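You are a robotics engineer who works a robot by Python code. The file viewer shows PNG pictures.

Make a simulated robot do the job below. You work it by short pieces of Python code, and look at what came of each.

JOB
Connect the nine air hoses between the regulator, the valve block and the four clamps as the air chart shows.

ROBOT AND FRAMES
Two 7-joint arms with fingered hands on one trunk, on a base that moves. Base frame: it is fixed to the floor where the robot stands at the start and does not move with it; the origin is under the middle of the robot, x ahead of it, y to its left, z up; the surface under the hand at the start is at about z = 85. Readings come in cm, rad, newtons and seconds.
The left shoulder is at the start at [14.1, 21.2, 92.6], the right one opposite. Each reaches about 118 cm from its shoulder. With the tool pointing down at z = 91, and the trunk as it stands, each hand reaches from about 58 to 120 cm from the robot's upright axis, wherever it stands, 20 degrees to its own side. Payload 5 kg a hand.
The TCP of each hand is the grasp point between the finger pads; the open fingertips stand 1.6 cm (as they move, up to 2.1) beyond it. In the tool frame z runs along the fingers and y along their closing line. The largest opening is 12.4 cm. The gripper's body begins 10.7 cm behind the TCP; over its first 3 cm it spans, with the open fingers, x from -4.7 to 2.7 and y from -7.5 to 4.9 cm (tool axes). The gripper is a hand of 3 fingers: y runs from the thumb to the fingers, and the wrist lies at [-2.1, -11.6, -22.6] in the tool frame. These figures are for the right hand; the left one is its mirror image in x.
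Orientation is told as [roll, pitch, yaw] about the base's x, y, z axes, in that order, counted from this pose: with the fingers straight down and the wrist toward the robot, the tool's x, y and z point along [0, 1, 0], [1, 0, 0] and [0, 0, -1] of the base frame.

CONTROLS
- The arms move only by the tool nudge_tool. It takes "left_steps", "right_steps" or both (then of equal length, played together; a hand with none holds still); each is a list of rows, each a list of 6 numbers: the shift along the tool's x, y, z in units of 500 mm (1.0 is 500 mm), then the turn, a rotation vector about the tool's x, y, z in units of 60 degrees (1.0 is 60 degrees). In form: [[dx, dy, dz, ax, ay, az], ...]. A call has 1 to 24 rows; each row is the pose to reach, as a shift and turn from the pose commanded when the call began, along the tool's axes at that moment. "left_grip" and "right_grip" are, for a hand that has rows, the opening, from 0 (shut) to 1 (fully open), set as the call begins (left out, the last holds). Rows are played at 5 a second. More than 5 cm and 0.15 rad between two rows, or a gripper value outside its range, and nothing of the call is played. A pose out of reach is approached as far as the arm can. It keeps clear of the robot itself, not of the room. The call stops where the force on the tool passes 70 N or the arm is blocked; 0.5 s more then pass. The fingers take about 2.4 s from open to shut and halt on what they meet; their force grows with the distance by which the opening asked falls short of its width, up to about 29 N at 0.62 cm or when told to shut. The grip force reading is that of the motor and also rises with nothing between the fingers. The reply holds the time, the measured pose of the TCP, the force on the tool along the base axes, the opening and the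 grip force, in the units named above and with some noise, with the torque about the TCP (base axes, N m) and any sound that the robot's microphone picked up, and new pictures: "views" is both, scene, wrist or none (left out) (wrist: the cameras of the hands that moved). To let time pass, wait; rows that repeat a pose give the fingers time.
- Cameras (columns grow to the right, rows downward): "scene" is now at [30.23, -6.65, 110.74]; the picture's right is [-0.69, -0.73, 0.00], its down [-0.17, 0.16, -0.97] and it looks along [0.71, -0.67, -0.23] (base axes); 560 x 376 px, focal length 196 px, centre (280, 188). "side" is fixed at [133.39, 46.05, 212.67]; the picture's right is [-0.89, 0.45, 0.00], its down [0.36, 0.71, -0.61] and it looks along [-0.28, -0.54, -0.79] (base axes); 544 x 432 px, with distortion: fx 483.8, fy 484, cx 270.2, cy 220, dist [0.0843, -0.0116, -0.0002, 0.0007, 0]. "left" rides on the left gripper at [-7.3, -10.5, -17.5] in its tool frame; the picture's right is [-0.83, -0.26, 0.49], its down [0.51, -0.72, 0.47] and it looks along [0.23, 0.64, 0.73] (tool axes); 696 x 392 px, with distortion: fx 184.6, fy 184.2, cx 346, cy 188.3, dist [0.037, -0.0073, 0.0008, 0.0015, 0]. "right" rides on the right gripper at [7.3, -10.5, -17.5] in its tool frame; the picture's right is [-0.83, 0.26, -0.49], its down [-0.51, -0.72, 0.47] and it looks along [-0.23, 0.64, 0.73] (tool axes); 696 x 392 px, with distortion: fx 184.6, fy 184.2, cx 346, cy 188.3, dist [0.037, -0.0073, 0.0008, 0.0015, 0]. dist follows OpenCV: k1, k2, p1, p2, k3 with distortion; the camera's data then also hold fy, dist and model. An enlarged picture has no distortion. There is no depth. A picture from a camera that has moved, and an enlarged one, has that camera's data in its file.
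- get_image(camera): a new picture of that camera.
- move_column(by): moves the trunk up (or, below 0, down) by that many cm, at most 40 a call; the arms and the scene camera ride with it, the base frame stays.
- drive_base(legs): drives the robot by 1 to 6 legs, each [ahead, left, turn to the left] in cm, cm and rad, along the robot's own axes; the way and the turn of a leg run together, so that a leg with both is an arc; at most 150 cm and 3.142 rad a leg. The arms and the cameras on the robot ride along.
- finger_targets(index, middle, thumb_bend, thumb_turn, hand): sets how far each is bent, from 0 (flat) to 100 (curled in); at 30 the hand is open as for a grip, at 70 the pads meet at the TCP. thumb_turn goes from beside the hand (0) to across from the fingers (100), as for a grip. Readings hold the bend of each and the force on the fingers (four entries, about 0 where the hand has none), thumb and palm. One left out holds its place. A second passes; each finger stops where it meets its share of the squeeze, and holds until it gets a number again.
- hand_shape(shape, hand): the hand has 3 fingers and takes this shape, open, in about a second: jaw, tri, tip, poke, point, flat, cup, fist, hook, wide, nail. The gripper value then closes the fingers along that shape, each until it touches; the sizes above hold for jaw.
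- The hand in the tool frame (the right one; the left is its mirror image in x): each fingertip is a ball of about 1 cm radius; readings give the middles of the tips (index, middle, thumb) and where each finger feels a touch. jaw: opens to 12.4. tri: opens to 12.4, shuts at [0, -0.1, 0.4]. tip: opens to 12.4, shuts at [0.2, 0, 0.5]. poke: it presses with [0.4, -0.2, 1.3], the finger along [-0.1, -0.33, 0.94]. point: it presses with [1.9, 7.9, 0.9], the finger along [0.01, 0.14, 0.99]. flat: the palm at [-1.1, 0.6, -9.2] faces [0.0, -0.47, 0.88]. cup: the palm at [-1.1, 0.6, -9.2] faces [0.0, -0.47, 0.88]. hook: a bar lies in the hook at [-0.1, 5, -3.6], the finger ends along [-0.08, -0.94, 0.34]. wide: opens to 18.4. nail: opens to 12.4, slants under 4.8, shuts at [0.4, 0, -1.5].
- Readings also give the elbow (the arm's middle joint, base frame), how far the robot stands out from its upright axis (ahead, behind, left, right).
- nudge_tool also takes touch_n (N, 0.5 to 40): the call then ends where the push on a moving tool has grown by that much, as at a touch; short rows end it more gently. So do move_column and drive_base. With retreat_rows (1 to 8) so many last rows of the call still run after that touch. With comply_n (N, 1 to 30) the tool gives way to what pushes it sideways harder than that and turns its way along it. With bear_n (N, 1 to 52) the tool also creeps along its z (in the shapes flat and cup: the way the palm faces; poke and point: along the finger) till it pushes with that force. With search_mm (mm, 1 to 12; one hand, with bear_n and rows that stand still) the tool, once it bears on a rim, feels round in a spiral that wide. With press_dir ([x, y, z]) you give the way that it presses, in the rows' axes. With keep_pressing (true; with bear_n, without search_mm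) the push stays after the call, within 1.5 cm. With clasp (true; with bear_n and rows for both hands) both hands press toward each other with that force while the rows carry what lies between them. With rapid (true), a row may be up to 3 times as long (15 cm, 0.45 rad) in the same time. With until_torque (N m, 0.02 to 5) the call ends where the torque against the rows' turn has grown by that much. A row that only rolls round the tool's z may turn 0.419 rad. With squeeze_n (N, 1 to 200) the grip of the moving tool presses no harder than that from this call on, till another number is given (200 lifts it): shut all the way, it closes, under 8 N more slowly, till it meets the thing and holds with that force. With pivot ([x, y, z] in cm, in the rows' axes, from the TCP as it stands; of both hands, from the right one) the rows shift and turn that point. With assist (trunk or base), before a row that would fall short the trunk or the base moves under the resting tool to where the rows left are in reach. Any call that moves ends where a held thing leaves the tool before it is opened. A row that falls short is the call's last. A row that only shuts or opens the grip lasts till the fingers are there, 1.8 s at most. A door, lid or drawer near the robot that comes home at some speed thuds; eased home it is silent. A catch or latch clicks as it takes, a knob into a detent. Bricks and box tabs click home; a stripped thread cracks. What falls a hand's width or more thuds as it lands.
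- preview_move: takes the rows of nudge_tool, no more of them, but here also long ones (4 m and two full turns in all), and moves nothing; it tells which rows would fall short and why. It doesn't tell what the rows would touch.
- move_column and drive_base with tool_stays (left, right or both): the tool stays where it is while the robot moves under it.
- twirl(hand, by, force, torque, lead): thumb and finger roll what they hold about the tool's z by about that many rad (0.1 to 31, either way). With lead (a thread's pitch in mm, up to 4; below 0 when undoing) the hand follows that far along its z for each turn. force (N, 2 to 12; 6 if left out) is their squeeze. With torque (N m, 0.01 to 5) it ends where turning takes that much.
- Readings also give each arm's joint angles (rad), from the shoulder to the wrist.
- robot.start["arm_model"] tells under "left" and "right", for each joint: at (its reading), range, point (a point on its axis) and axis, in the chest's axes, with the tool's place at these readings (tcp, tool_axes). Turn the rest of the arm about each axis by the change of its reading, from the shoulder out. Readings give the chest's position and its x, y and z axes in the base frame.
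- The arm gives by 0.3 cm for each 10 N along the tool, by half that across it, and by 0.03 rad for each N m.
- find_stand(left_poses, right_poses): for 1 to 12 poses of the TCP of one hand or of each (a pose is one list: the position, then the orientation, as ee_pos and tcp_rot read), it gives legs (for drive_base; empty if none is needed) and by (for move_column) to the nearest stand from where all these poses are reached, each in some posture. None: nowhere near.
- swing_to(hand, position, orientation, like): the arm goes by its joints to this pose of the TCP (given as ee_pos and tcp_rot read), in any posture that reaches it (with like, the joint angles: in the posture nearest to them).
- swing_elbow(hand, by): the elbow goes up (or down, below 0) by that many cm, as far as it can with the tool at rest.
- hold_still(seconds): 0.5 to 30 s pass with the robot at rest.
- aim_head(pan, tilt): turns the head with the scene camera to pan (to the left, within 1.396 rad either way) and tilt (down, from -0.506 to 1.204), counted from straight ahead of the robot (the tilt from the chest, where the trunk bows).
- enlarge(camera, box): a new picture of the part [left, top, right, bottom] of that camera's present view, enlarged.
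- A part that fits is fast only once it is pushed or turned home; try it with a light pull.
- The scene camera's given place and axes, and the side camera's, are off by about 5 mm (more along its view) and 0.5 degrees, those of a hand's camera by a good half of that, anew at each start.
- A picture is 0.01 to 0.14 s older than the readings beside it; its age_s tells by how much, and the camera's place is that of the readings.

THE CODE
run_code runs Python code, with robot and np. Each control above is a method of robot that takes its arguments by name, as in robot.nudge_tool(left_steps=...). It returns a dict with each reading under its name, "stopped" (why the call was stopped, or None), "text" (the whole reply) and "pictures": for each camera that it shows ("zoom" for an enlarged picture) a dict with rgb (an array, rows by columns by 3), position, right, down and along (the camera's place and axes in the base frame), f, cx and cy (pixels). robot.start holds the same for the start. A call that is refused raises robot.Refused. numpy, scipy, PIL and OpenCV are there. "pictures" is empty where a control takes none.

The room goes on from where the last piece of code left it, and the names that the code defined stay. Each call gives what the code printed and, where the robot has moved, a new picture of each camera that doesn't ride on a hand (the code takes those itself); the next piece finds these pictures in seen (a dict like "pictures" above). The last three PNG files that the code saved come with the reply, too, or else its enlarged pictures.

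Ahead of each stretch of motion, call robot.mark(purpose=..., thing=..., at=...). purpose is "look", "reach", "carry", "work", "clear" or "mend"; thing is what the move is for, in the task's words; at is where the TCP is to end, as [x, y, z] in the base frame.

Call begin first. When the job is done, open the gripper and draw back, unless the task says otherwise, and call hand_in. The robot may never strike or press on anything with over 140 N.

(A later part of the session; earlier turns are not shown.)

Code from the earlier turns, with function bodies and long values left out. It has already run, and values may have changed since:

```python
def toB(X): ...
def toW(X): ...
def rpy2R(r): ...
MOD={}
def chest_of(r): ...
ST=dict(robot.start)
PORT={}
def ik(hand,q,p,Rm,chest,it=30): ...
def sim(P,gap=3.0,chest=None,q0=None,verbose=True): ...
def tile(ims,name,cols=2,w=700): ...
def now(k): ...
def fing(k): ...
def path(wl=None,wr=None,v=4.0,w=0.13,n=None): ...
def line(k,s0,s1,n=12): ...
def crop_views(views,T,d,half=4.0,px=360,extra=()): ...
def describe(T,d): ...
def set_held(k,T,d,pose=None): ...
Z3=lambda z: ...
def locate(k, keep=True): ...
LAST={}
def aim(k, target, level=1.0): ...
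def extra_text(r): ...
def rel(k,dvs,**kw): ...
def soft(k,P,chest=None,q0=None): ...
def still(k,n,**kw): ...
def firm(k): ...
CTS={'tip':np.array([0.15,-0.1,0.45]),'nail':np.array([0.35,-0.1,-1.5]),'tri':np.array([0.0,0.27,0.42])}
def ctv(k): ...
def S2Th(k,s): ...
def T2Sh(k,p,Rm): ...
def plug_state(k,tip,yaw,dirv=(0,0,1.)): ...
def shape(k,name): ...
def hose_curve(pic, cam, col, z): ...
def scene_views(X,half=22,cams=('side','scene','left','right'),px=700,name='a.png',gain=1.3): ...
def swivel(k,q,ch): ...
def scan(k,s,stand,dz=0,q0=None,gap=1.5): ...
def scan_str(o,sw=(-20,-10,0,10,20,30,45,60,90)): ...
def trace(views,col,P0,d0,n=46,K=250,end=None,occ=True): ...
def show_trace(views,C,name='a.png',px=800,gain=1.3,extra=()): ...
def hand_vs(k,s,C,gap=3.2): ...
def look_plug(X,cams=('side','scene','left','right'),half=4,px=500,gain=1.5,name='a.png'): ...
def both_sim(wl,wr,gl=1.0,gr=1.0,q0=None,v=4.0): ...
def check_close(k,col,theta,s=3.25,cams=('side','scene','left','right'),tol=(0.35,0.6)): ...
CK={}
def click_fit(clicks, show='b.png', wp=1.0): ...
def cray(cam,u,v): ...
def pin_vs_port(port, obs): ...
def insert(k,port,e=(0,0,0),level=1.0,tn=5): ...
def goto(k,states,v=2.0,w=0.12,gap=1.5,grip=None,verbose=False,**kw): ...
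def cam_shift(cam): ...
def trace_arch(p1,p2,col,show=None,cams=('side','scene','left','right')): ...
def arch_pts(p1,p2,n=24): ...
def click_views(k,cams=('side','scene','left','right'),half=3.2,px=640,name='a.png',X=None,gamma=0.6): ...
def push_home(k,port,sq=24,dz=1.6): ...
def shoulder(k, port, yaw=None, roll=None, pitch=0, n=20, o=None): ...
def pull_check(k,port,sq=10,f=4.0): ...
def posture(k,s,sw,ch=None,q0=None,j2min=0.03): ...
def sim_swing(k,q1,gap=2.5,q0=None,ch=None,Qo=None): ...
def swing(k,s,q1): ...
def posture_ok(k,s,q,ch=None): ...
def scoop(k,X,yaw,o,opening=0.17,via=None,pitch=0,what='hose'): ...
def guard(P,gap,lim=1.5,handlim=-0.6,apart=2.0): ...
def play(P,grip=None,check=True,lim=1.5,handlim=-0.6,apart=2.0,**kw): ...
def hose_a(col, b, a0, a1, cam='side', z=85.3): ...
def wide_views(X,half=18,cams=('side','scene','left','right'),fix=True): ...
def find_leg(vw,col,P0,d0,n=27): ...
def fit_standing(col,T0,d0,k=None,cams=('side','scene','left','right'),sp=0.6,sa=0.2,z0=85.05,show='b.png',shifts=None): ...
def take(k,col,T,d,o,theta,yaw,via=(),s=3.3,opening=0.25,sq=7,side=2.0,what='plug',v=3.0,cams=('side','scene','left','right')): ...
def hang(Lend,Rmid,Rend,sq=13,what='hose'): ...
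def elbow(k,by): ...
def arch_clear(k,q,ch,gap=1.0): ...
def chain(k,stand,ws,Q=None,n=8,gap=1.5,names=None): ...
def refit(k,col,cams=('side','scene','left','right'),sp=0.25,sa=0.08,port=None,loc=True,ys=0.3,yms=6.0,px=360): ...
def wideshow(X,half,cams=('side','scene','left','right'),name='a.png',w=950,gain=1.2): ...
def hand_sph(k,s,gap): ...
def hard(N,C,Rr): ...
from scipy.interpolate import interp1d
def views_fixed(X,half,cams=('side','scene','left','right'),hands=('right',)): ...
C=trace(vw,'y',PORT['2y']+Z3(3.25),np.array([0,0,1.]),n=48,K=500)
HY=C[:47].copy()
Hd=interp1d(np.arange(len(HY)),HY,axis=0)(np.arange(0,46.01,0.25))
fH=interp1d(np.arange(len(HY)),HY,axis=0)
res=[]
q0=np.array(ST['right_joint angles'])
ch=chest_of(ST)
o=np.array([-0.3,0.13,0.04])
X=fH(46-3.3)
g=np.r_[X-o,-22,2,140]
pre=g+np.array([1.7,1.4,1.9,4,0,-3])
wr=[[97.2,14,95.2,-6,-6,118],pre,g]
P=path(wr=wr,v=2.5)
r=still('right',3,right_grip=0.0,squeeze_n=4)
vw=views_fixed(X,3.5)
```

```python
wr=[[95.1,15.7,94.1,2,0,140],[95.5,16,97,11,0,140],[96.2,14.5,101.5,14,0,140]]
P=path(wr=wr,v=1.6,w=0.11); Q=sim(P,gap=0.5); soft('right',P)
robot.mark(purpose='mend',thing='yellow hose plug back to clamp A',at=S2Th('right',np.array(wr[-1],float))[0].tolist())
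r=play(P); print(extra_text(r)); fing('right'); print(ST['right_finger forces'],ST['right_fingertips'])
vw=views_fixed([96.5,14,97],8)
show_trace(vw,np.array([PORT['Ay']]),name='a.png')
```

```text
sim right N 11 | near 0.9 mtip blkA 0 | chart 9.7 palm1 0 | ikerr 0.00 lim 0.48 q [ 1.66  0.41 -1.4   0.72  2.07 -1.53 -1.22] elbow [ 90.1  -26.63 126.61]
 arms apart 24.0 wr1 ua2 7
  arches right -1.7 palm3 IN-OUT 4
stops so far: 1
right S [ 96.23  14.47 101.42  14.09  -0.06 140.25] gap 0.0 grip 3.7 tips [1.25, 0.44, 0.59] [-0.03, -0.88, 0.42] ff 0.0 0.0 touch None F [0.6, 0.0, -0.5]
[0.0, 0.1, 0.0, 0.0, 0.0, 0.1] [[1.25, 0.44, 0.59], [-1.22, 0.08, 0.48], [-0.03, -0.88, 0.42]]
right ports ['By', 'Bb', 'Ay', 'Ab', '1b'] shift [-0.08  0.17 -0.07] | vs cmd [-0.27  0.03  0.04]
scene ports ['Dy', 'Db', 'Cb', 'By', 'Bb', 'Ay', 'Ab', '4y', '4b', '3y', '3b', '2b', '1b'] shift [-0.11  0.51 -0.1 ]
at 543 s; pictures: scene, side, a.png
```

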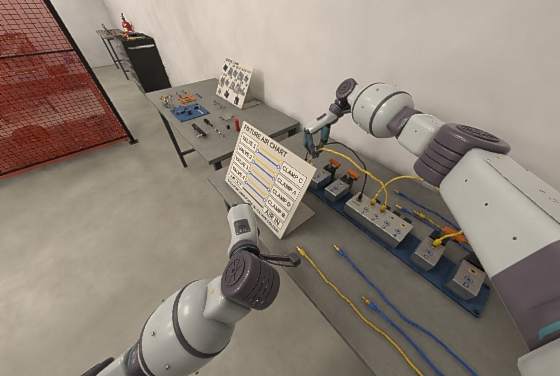

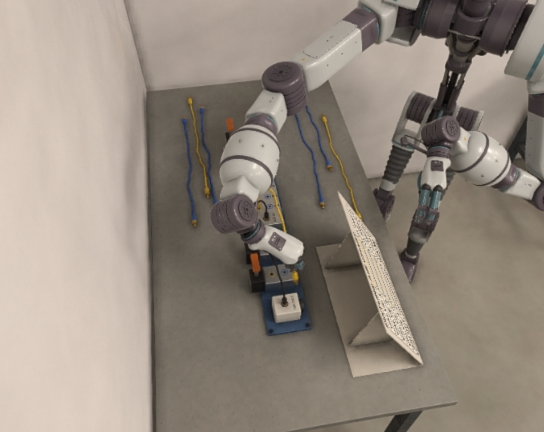

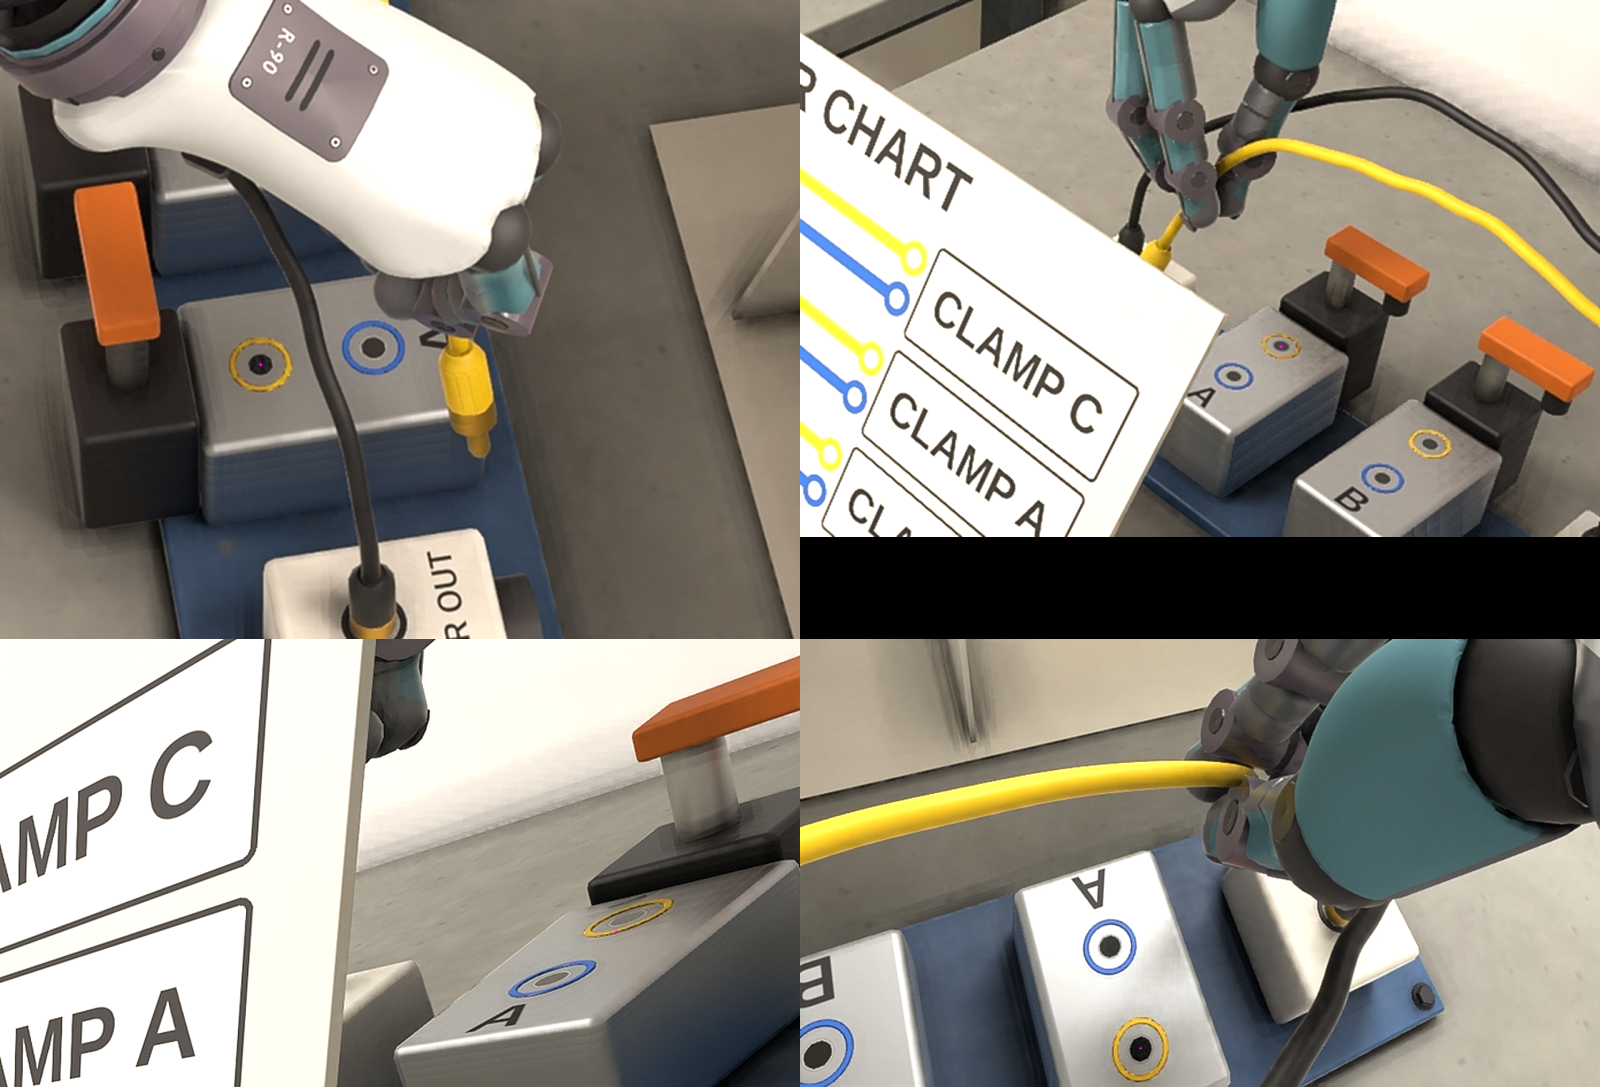

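```python
vw=views_fixed([96.5,2,102],20)
C=trace(vw,'y',PORT['2y']+Z3(3.25),np.array([0,0,1.]),n=48,K=600); show_trace(vw,C,name='a.png'); print(np.round(C[::3],1)); print(np.round(C[-12:],1))
pose,dx=locate('right',keep=False)
print(np.round((toW(C[-14:])-pose[0])@pose[1],2))
d0=C[44]-C[47]; d0/=np.linalg.norm(d0)
T,d,_=fit_standing('y',C[46]-4.5*d0,d0,k='right',cams=('side','scene'),z0=None,sp=0.8)
```

```text
right ports ['By', 'Bb', 'Ay', 'Ab', '1b'] shift [-0.08  0.17 -0.07] | vs cmd [-0.27  0.03  0.04]
scene ports ['Dy', 'Db', 'Cb', 'By', 'Bb', 'Ay', 'Ab', '4y', '4b', '3y', '3b', '2b', '1b'] shift [-0.11  0.51 -0.1 ]
[[100.5 -18.   94.4]
 [100.2 -17.6  97.3]
 [ 99.1 -17.2 100.1]
 [ 97.3 -17.1 102.5]
 [ 95.6 -16.7 104.9]
 [ 94.2 -16.2 107.5]
 [ 93.8 -17.  110.3]
 [ 93.9 -18.5 112.9]
 [ 92.7 -20.2 115. ]
 [ 90.7 -21.3 116.9]
 [ 88.3 -21.7 118.6]
 [ 85.8 -21.9 120.3]
 [ 83.3 -22.1 121.9]
 [ 80.8 -22.2 123.5]
 [ 78.4 -22.9 125.3]
 [ 76.1 -23.6 127.1]
 [ 73.7 -24.  128.7]]
[[ 82.4 -22.1 122.4]
 [ 81.6 -22.2 123. ]
 [ 80.8 -22.2 123.5]
 [ 79.9 -22.4 124.1]
 [ 79.2 -22.6 124.7]
 [ 78.4 -22.9 125.3]
 [ 77.7 -23.2 125.9]
 [ 76.9 -23.5 126.5]
 [ 76.1 -23.6 127.1]
 [ 75.3 -23.7 127.6]
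 [ 74.5 -23.8 128.2]
 [ 73.7 -24.  128.7]]
right ports ['By', 'Bb', 'Ay', 'Ab', '1b'] shift [-0.08  0.17 -0.07] | vs cmd [-0.27  0.03  0.04]
[[ 39.38 -14.06 -10.2 ]
 [ 40.07 -13.45 -10.59]
 [ 40.76 -12.85 -10.99]
 [ 41.46 -12.24 -11.38]
 [ 42.15 -11.64 -11.77]
 [ 42.91 -11.11 -12.15]
 [ 43.69 -10.66 -12.59]
 [ 44.53 -10.3  -12.99]
 [ 45.37  -9.93 -13.4 ]
 [ 46.15  -9.48 -13.83]
 [ 46.9   -8.95 -14.22]
 [ 47.59  -8.35 -14.62]
 [ 48.35  -7.82 -15.01]
 [ 49.1   -7.3  -15.4 ]]
scene ports ['Dy', 'Db', 'Cb', 'By', 'Bb', 'Ay', 'Ab', '4y', '4b', '3y', '3b', '2b', '1b'] shift [-0.11  0.51 -0.1 ]
tip [ 71.68 -24.44 130.25] dir [ 0.79  0.02 -0.61] elev -37.6 az 1.8 | side 0.00/0.88 scene 0.16/0.91
at 543 s; pictures: a.png, b.png
```

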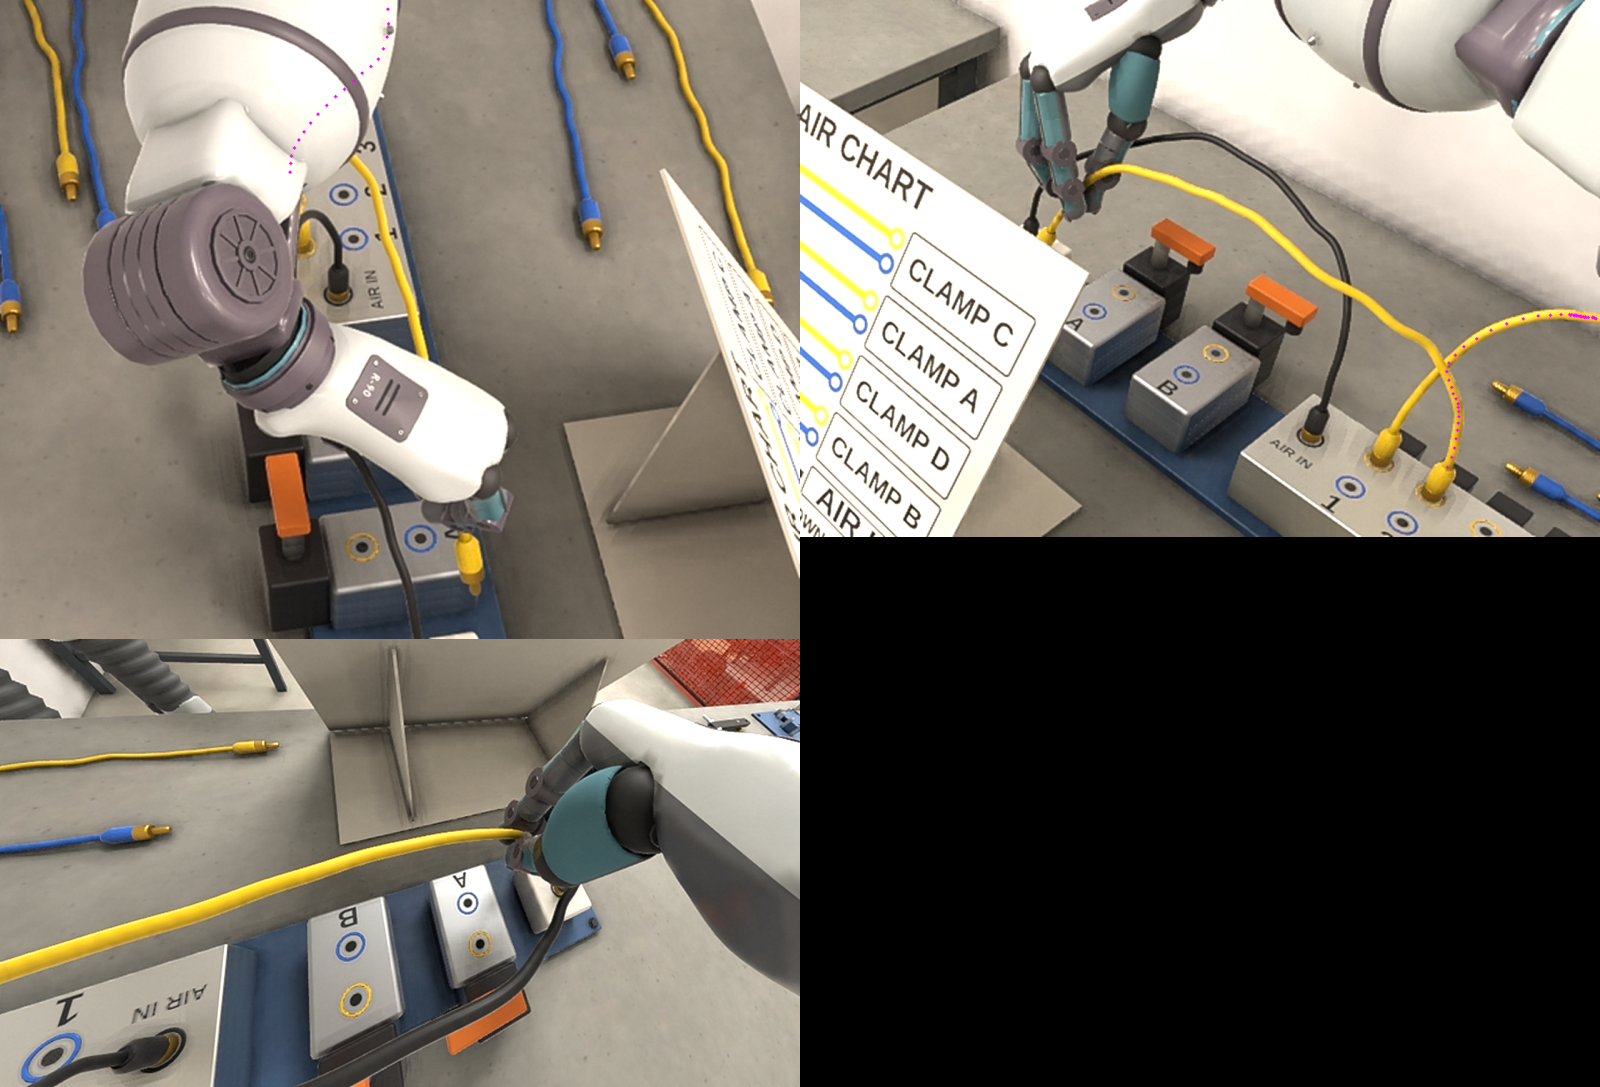

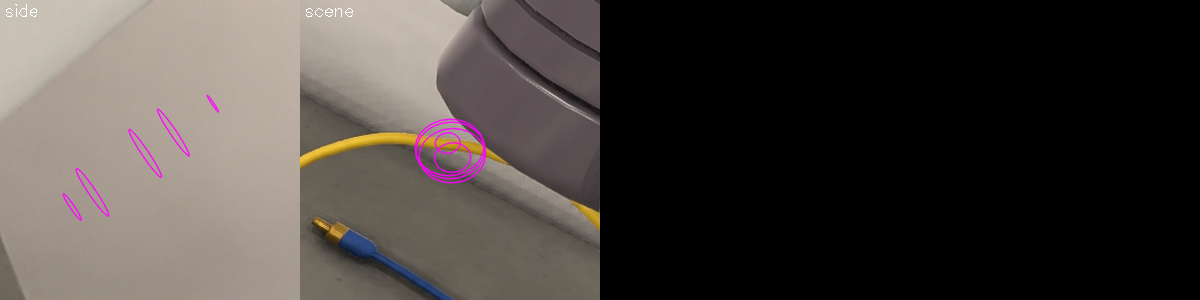

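```python
click_views('right',cams=('side','scene','right'),X=np.array([96,17.5,99.]),half=5)
def click_free(clicks,T0=None,d0=None,show='b.png',half=4.0):
    from scipy.optimize import least_squares
    rays=[cray(cam,u,v)+(s,) for cam,s,u,v in clicks]
    def res(x):
        d=x[3:]/np.linalg.norm(x[3:]); return np.r_[np.concatenate([np.cross(x[:3]+s*d-o,vv) for o,vv,s in rays]),np.linalg.norm(x[3:])-1]
    x=least_squares(res,np.r_[T0,d0]).x; T=x[:3]; d=x[3:]/np.linalg.norm(x[3:])
    print(describe(T,d),'| miss',[round(float(np.linalg.norm(np.cross(T+s*d-o,vv))),2) for o,vv,s in rays])
    if show: tile(crop_views([(c,CK[c][0]) for c in CK if c not in('pose','k')],T,d,half=half,px=500),show,cols=3,w=500)
    return T,d
```

```text
right ports ['By', 'Bb', 'Ay', 'Ab', '1b'] shift [-0.08  0.17 -0.07] | vs cmd [-0.27  0.03  0.04]
scene ports ['Dy', 'Db', 'Cb', 'By', 'Bb', 'Ay', 'Ab', '4y', '4b', '3y', '3b', '2b', '1b'] shift [-0.11  0.51 -0.1 ]
['side', 'scene', 'right']
at 543 s; pictures: a.png
```

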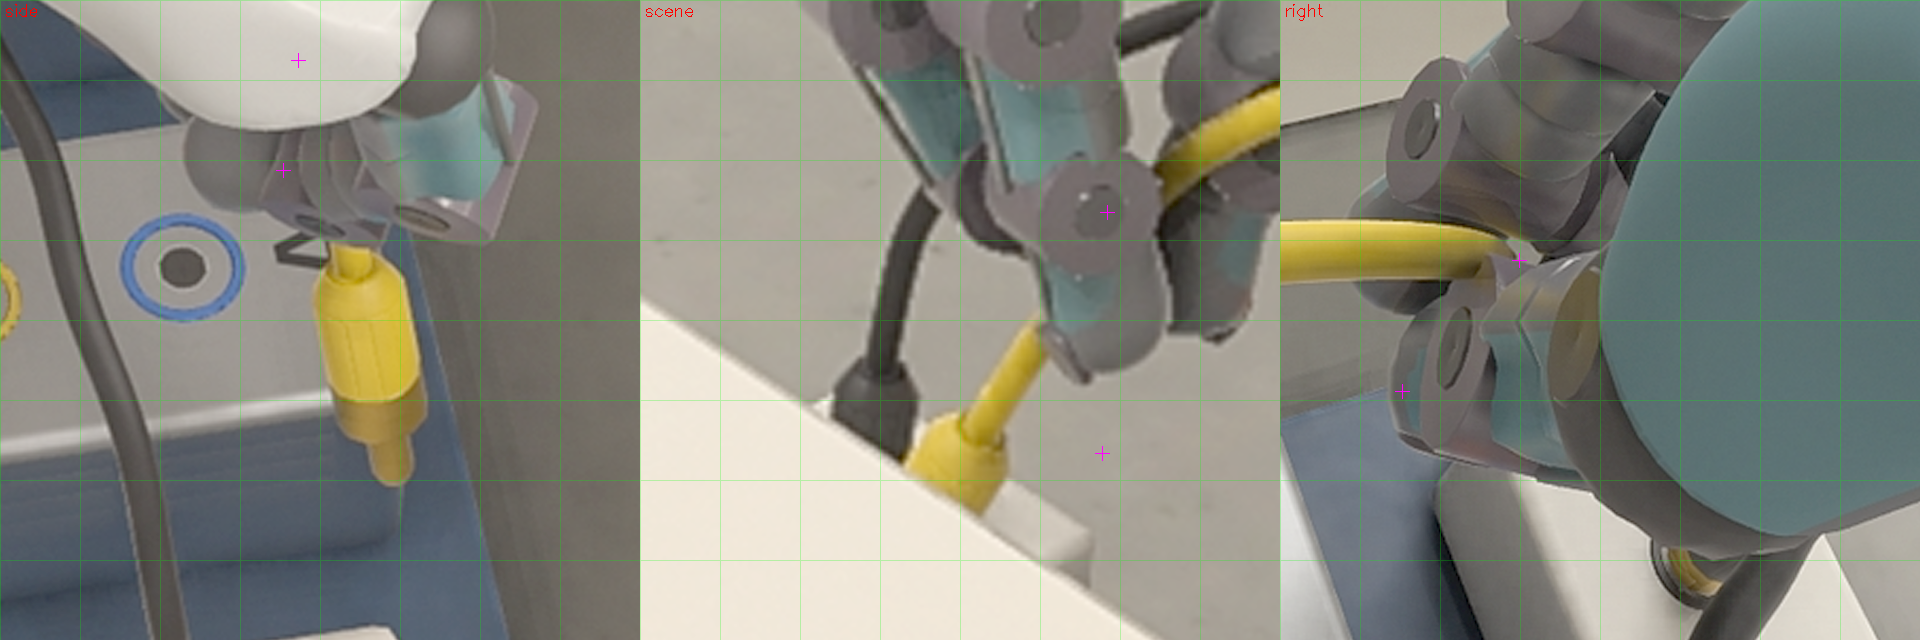

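```python
T,d=click_free([('side',4.5,353,265),('side',0.3,393,465),('scene',4.5,341,428),('scene',3.5,315,473)],T0=np.array([95,20,95.]),d0=np.array([0,-0.6,0.8]))
pose=CK['pose']; print('ring',T+4.5*d,'tool',(toW(T+4.5*d)-pose[0])@pose[1],'dir tool',toW(d)@pose[1])
```

```text
tip [94.6  17.63 93.91] dir [ 0.12 -0.34  0.93] elev 68.7 az -70.5 | miss [0.01, 0.01, 0.04, 0.04]
ring [95.14 16.09 98.1 ] tool [-1.49  1.88  3.59] dir tool [ 0.4  -0.31 -0.86]
at 543 s; pictures: b.png
```

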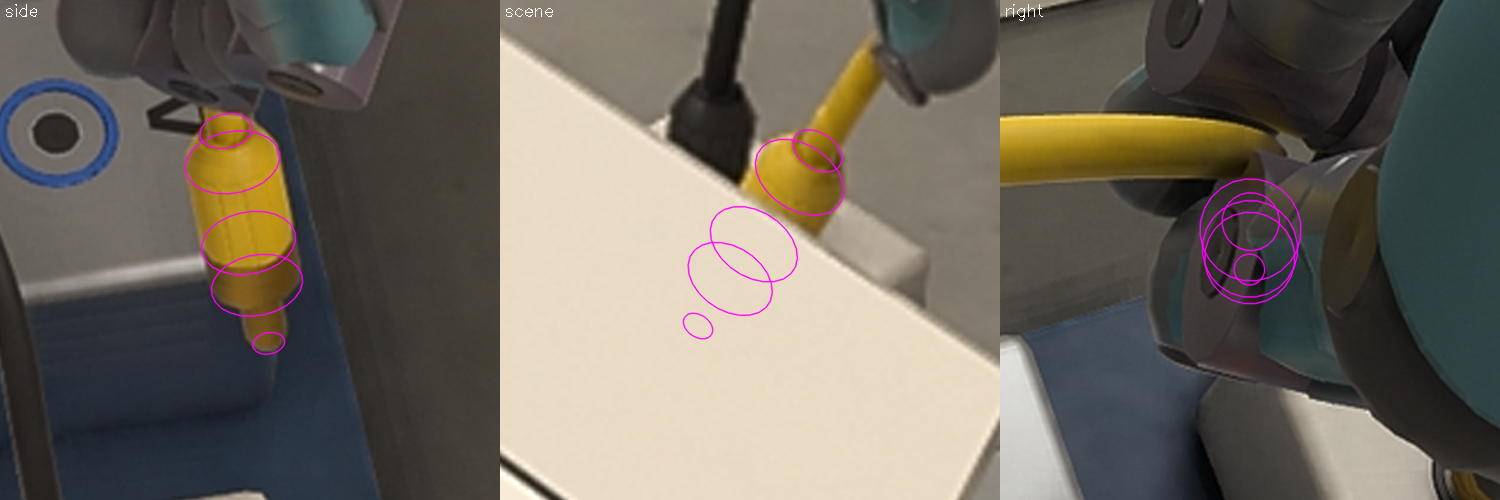

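```python
set_held('right',T,d,pose); LAST['right']=(T,d,pose)
p,Rm=aim('right',PORT['Ay']+Z3(1.5)+np.array([0,0.3,0]),0.45); s1=T2Sh('right',p,Rm); s1[5]%=360; print(s1)
P=path(wr=[s1],v=1.5,w=0.1); Q=sim(P,gap=0.5); soft('right',P)
robot.mark(purpose='mend',thing='yellow hose plug back to clamp A',at=p.tolist())
r=play(P); print(extra_text(r)); fing('right')
click_views('right',half=4.5,X=PORT['Ay']+Z3(3.5))
```

```text
[101.8    9.87 100.7   18.9    8.24 140.35]
 sim right N 6 | near 3.4 mtip armA 5 | chart 12.6 prox 0 | ikerr 0.00 lim 0.33 q [ 1.68  0.35 -1.45  0.5   1.99 -1.68 -1.29] elbow [ 88.73 -24.13 127.7 ]
 arms apart 24.0 wr1 ua2 5
  arches right -1.1 tMCP IN-OUT 0
stops so far: 1
right S [101.79   9.85 100.86  19.14   8.08 140.3 ] gap 0.0 grip 4.2 tips [1.25, 0.44, 0.59] [-0.03, -0.88, 0.42] ff 0.0 0.1 touch None F [-0.3, -0.3, 0.1]
right ports [] shift [0. 0. 0.] | vs cmd [-0.12 -0.11  0.15]
left ports [] shift [0. 0. 0.] | vs cmd [ 0.1  -0.17  0.09]
scene ports ['Dy', 'Db', 'Cb', 'By', 'Bb', 'Ay', 'Ab', '4y', '4b', '3y', '3b', '2b', '1b'] shift [-0.1   0.51 -0.1 ]
['side', 'scene', 'left', 'right']
at 545 s; pictures: scene, side, a.png
```

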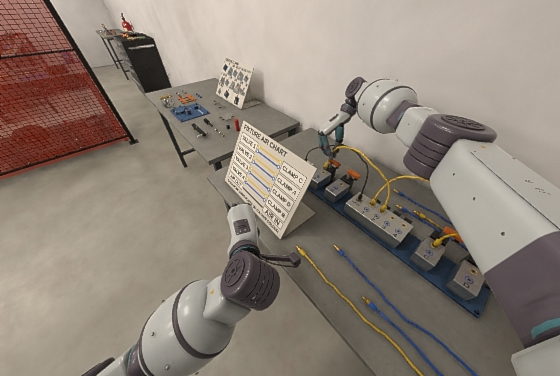

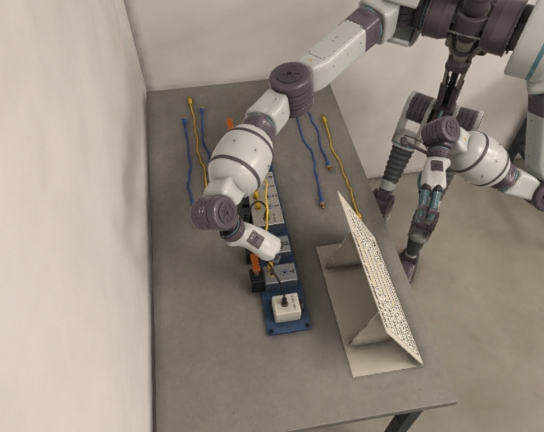

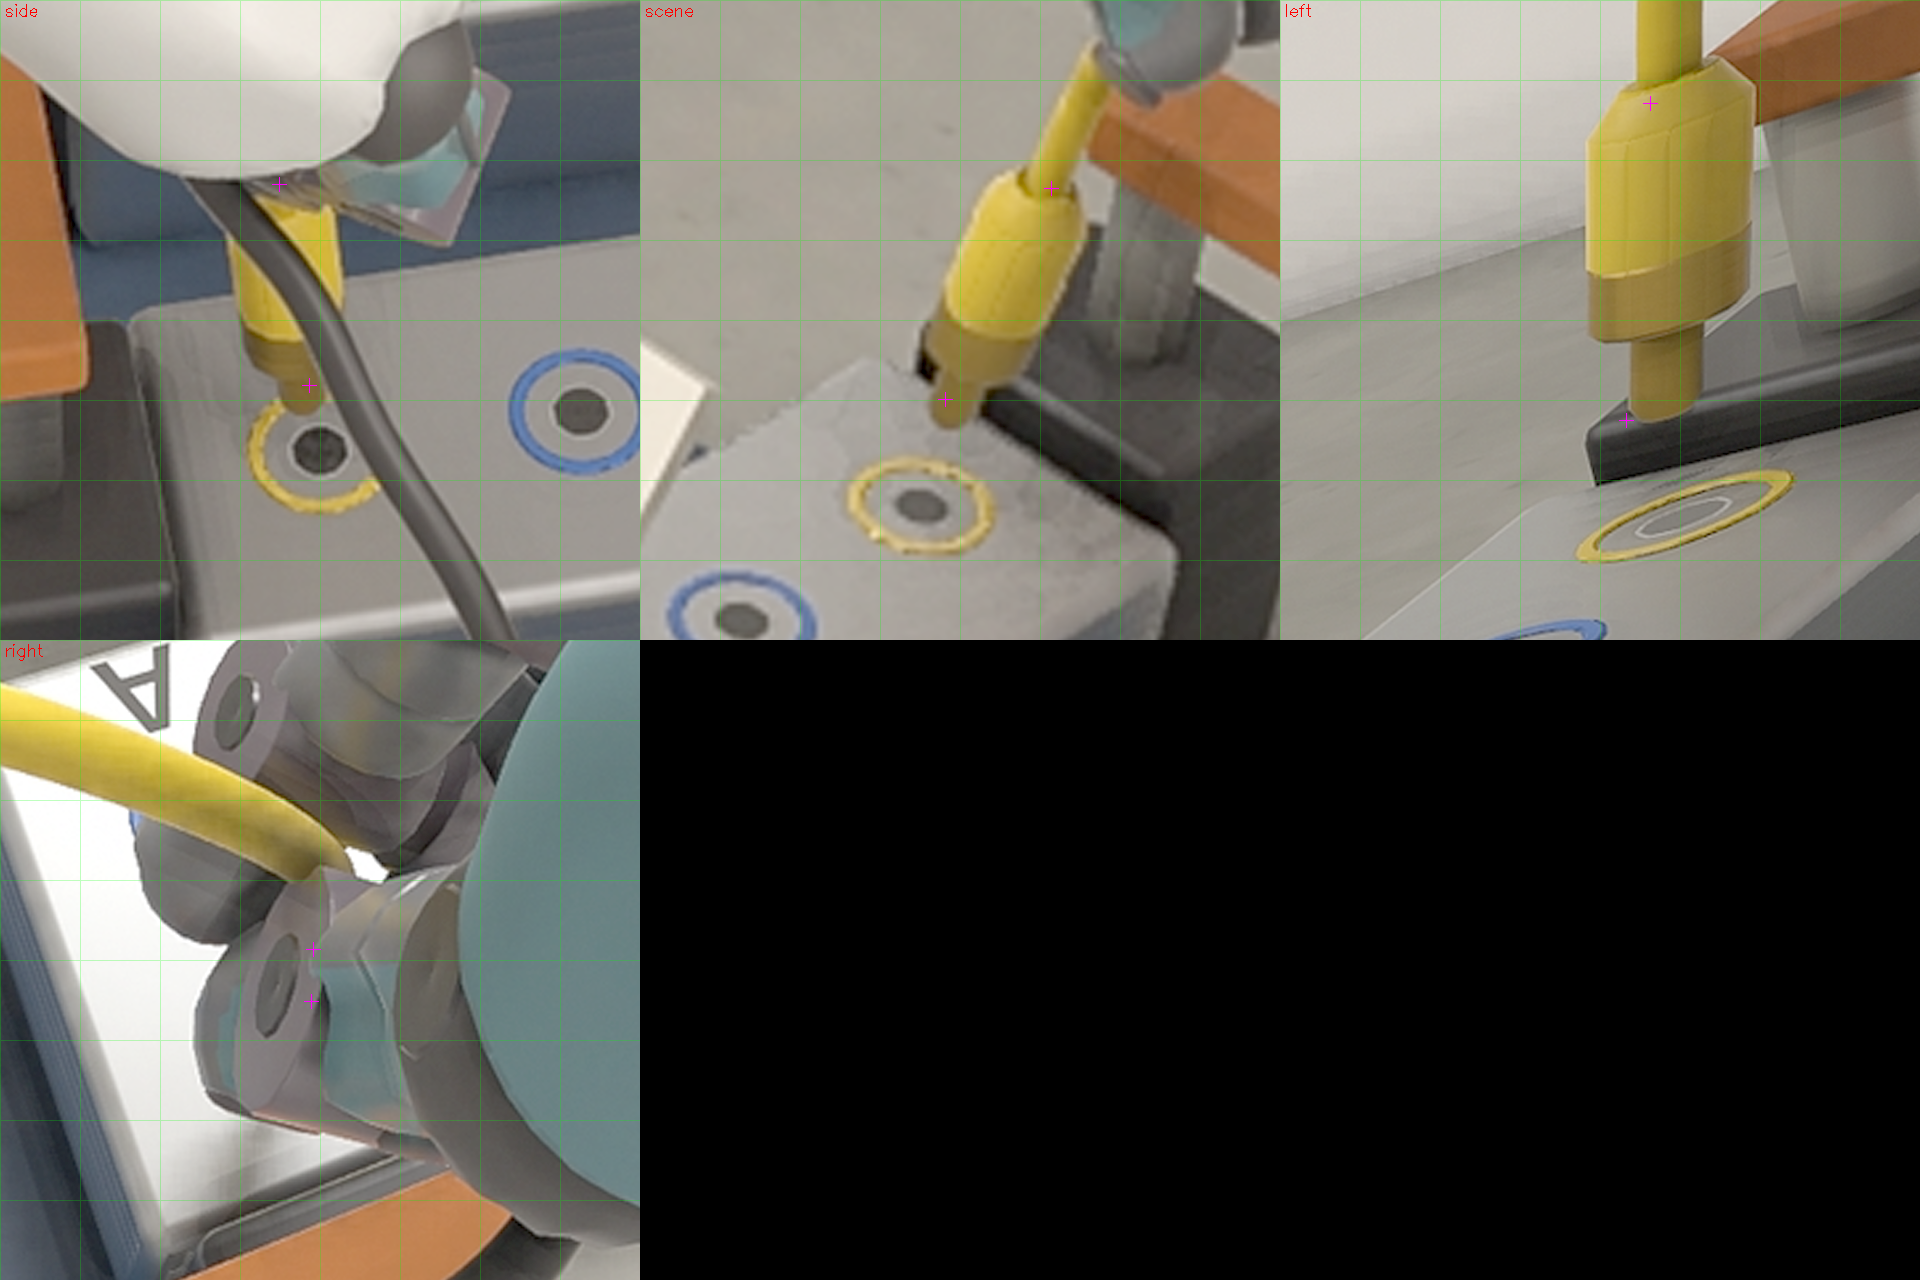

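```python
X=pin_vs_port('Ay',[('side',(301,393),(320,451)),('scene',(312,407),(282,506)),('left',(386,392),(405,517))])
T,d=click_free([('side',0.3,301,393),('scene',4.5,410,185),('scene',0.3,312,407),('side',2.0,292,305)],T0=X,d0=np.array([0,0,1.]),show=None)
print(T-PORT['Ay'])
pose=CK['pose']; print('ring',T+4.5*d,'tool',(toW(T+4.5*d)-pose[0])@pose[1],'dir tool',toW(d)@pose[1])
```

```text
side port off [0. 1.]
   scene port off [ 1. -2.]
   left port off [ 30. -33.]
ball - port [0.28 0.04 1.74] miss [0.02, 0.04, 0.04]
tip [100.87  11.52  92.64] dir [ 0.07 -0.15  0.99] elev 80.3 az -66.0 | miss [0.08, 0.04, 0.04, 0.08]
[0.24 0.06 1.51]
ring [101.18  10.83  97.08] tool [-1.65  1.87  3.63] dir tool [ 0.38 -0.29 -0.88]
at 545 s; pictures: none, as the robot has not moved
```

```python
dv=np.array([-0.26,-0.08,0])
robot.mark(purpose='mend',thing='yellow plug into the port of clamp A',at=(np.array(ST['right_ee_pos'])+toW(dv)-Z3(2.2)).tolist())
r=rel('right',[dv*0.7+Z3(-0.4),dv+Z3(-0.9),dv+Z3(-1.3),dv+Z3(-1.7),dv+Z3(-2.0),dv+Z3(-2.2)],touch_n=4); fing('right')
click_views('right',half=4.5,X=PORT['Ay']+Z3(3.0))
```

```text
> stops so far: 1 | stopped in row 6 (right hand): the force on the tool changed by as much as was asked; the commanded pose now lies on the row's line, as far along as the tool got
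right S [101.62   9.78  98.85  19.14   8.37 140.3 ] gap 0.0 grip 3.7 tips [1.25, 0.44, 0.59] [-0.03, -0.88, 0.42] ff 0.0 0.1 touch None F [0.0, -0.7, 1.8]
right ports ['By'] shift [-0.06  0.08  0.  ] | vs cmd [-0.2  -0.1   0.04]
left ports [] shift [0. 0. 0.] | vs cmd [ 0.11 -0.16  0.09]
scene ports ['Dy', 'Db', 'Cb', 'By', 'Bb', 'Ab', '4y', '4b', '3y', '3b', '2b', '1b'] shift [-0.11  0.51 -0.11]
['side', 'scene', 'left', 'right']
at 547 s; pictures: scene, side, a.png
```

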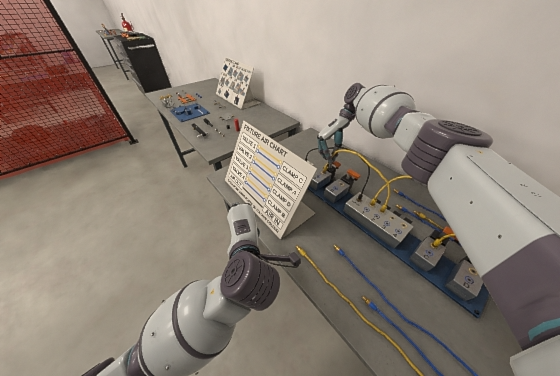

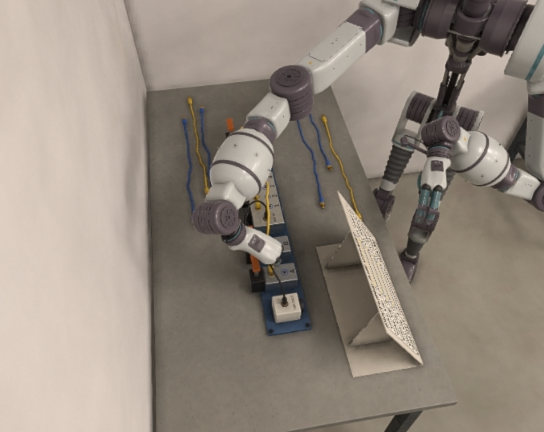

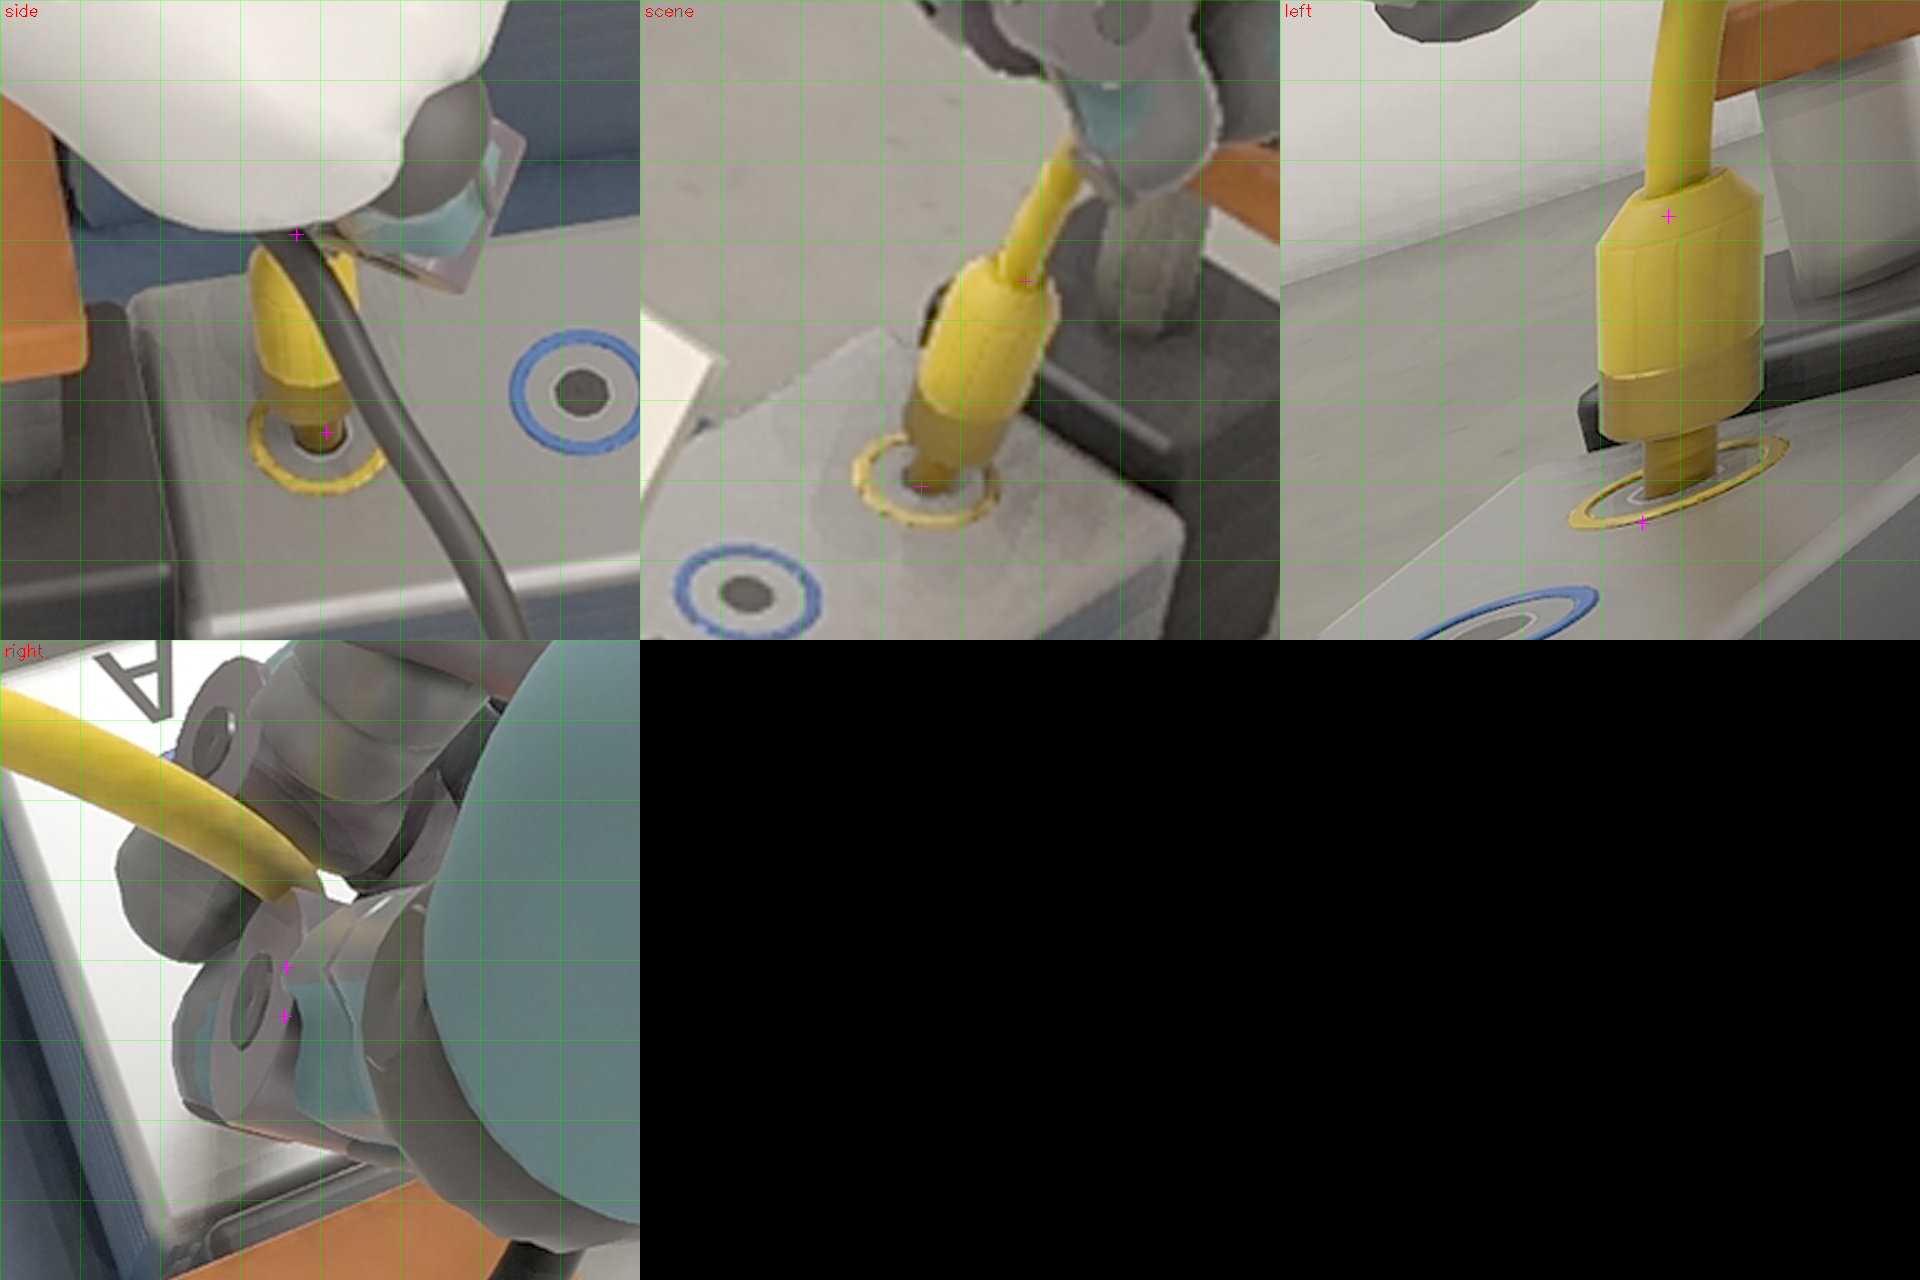

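```python
print(CTS)
o=np.array([-0.2,-0.05,0.04])
def st_for(k,Xtrue,tool,ori,o):
    Rm=rpy2R(np.radians(ori)); return np.r_[np.array(Xtrue,float)-o-Rm@(np.array(tool,float)-ctv(k)),ori]
pose=CK['pose']; print('slot now',toB(pose[0]+pose[1]@np.array([-0.1,0.7,0.2])))
s1=st_for('right',PORT['Ay']+np.array([0.15,-0.55,7.3]),[-0.1,0.7,0.2],[4,0,135],o)
s2=st_for('right',PORT['Ay']+np.array([0.05,-0.15,5.6]),[-0.05,0.5,0.45],[0,0,128],o)
print(now('right'),s1,s2)
P=path(wr=[s1,s2],v=0.7,w=0.09); Q=sim(P,gap=0.5); soft('right',P)
robot.mark(purpose='mend',thing='yellow plug in the port of clamp A',at=P['right'][-1][0].tolist())
r=play(P,touch_n=5); print(extra_text(r)); fing('right')
click_views('right',half=4.0,X=PORT['Ay']+Z3(3.0))
```

```text
{'tip': array([ 0.15, -0.1 ,  0.45]), 'nail': array([ 0.35, -0.1 , -1.5 ]), 'tri': array([0.  , 0.27, 0.42])}
slot now [101.18  10.1   99.  ]
[101.62   9.78  98.85  19.14   8.37 140.3 ] [101.21  10.57  98.18   4.     0.   135.  ] [100.99  11.15  96.72   0.     0.   128.  ]
 sim right N 7 | near 1.0 ttip armA 5 | chart 16.6 MCP 4 | ikerr 0.00 lim 0.38 q [ 1.56  0.66 -1.38  1.09  1.93 -1.14 -1.09] elbow [ 94.48 -38.16 124.02]
 arms apart 24.2 wr1 ua2 0
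  arches right -1.8 palm1 IN-OUT 6
STOPPED stopped in row 6 (right hand): the force on the tool changed by as much as was asked; the commanded pose now lies on the row's line, as far along as the tool got
stops so far: 1 | stopped in row 6 (right hand): the force on the tool changed by as much as was asked; the commanded pose now lies on the row's line, as far along as the tool got
right S [100.98  10.76  98.13   1.72  -0.06 132.8 ] gap 0.0 grip 3.7 tips [1.25, 0.44, 0.59] [-0.03, -0.88, 0.42] ff 0.1 0.1 touch None F [-0.7, 0.4, 4.3]
right ports ['By', 'Bb', 'Ab'] shift [-0.03  0.17 -0.13] | vs cmd [-0.1  -0.14  0.12]
left ports [] shift [0. 0. 0.] | vs cmd [ 0.14 -0.16 -0.14]
scene ports ['Dy', 'Db', 'Cb', 'By', 'Bb', 'Ab', '4y', '4b', '3y', '3b', '2b', '1b'] shift [-0.11  0.51 -0.1 ]
['side', 'scene', 'left', 'right']
at 549 s; pictures: scene, side, a.png
```

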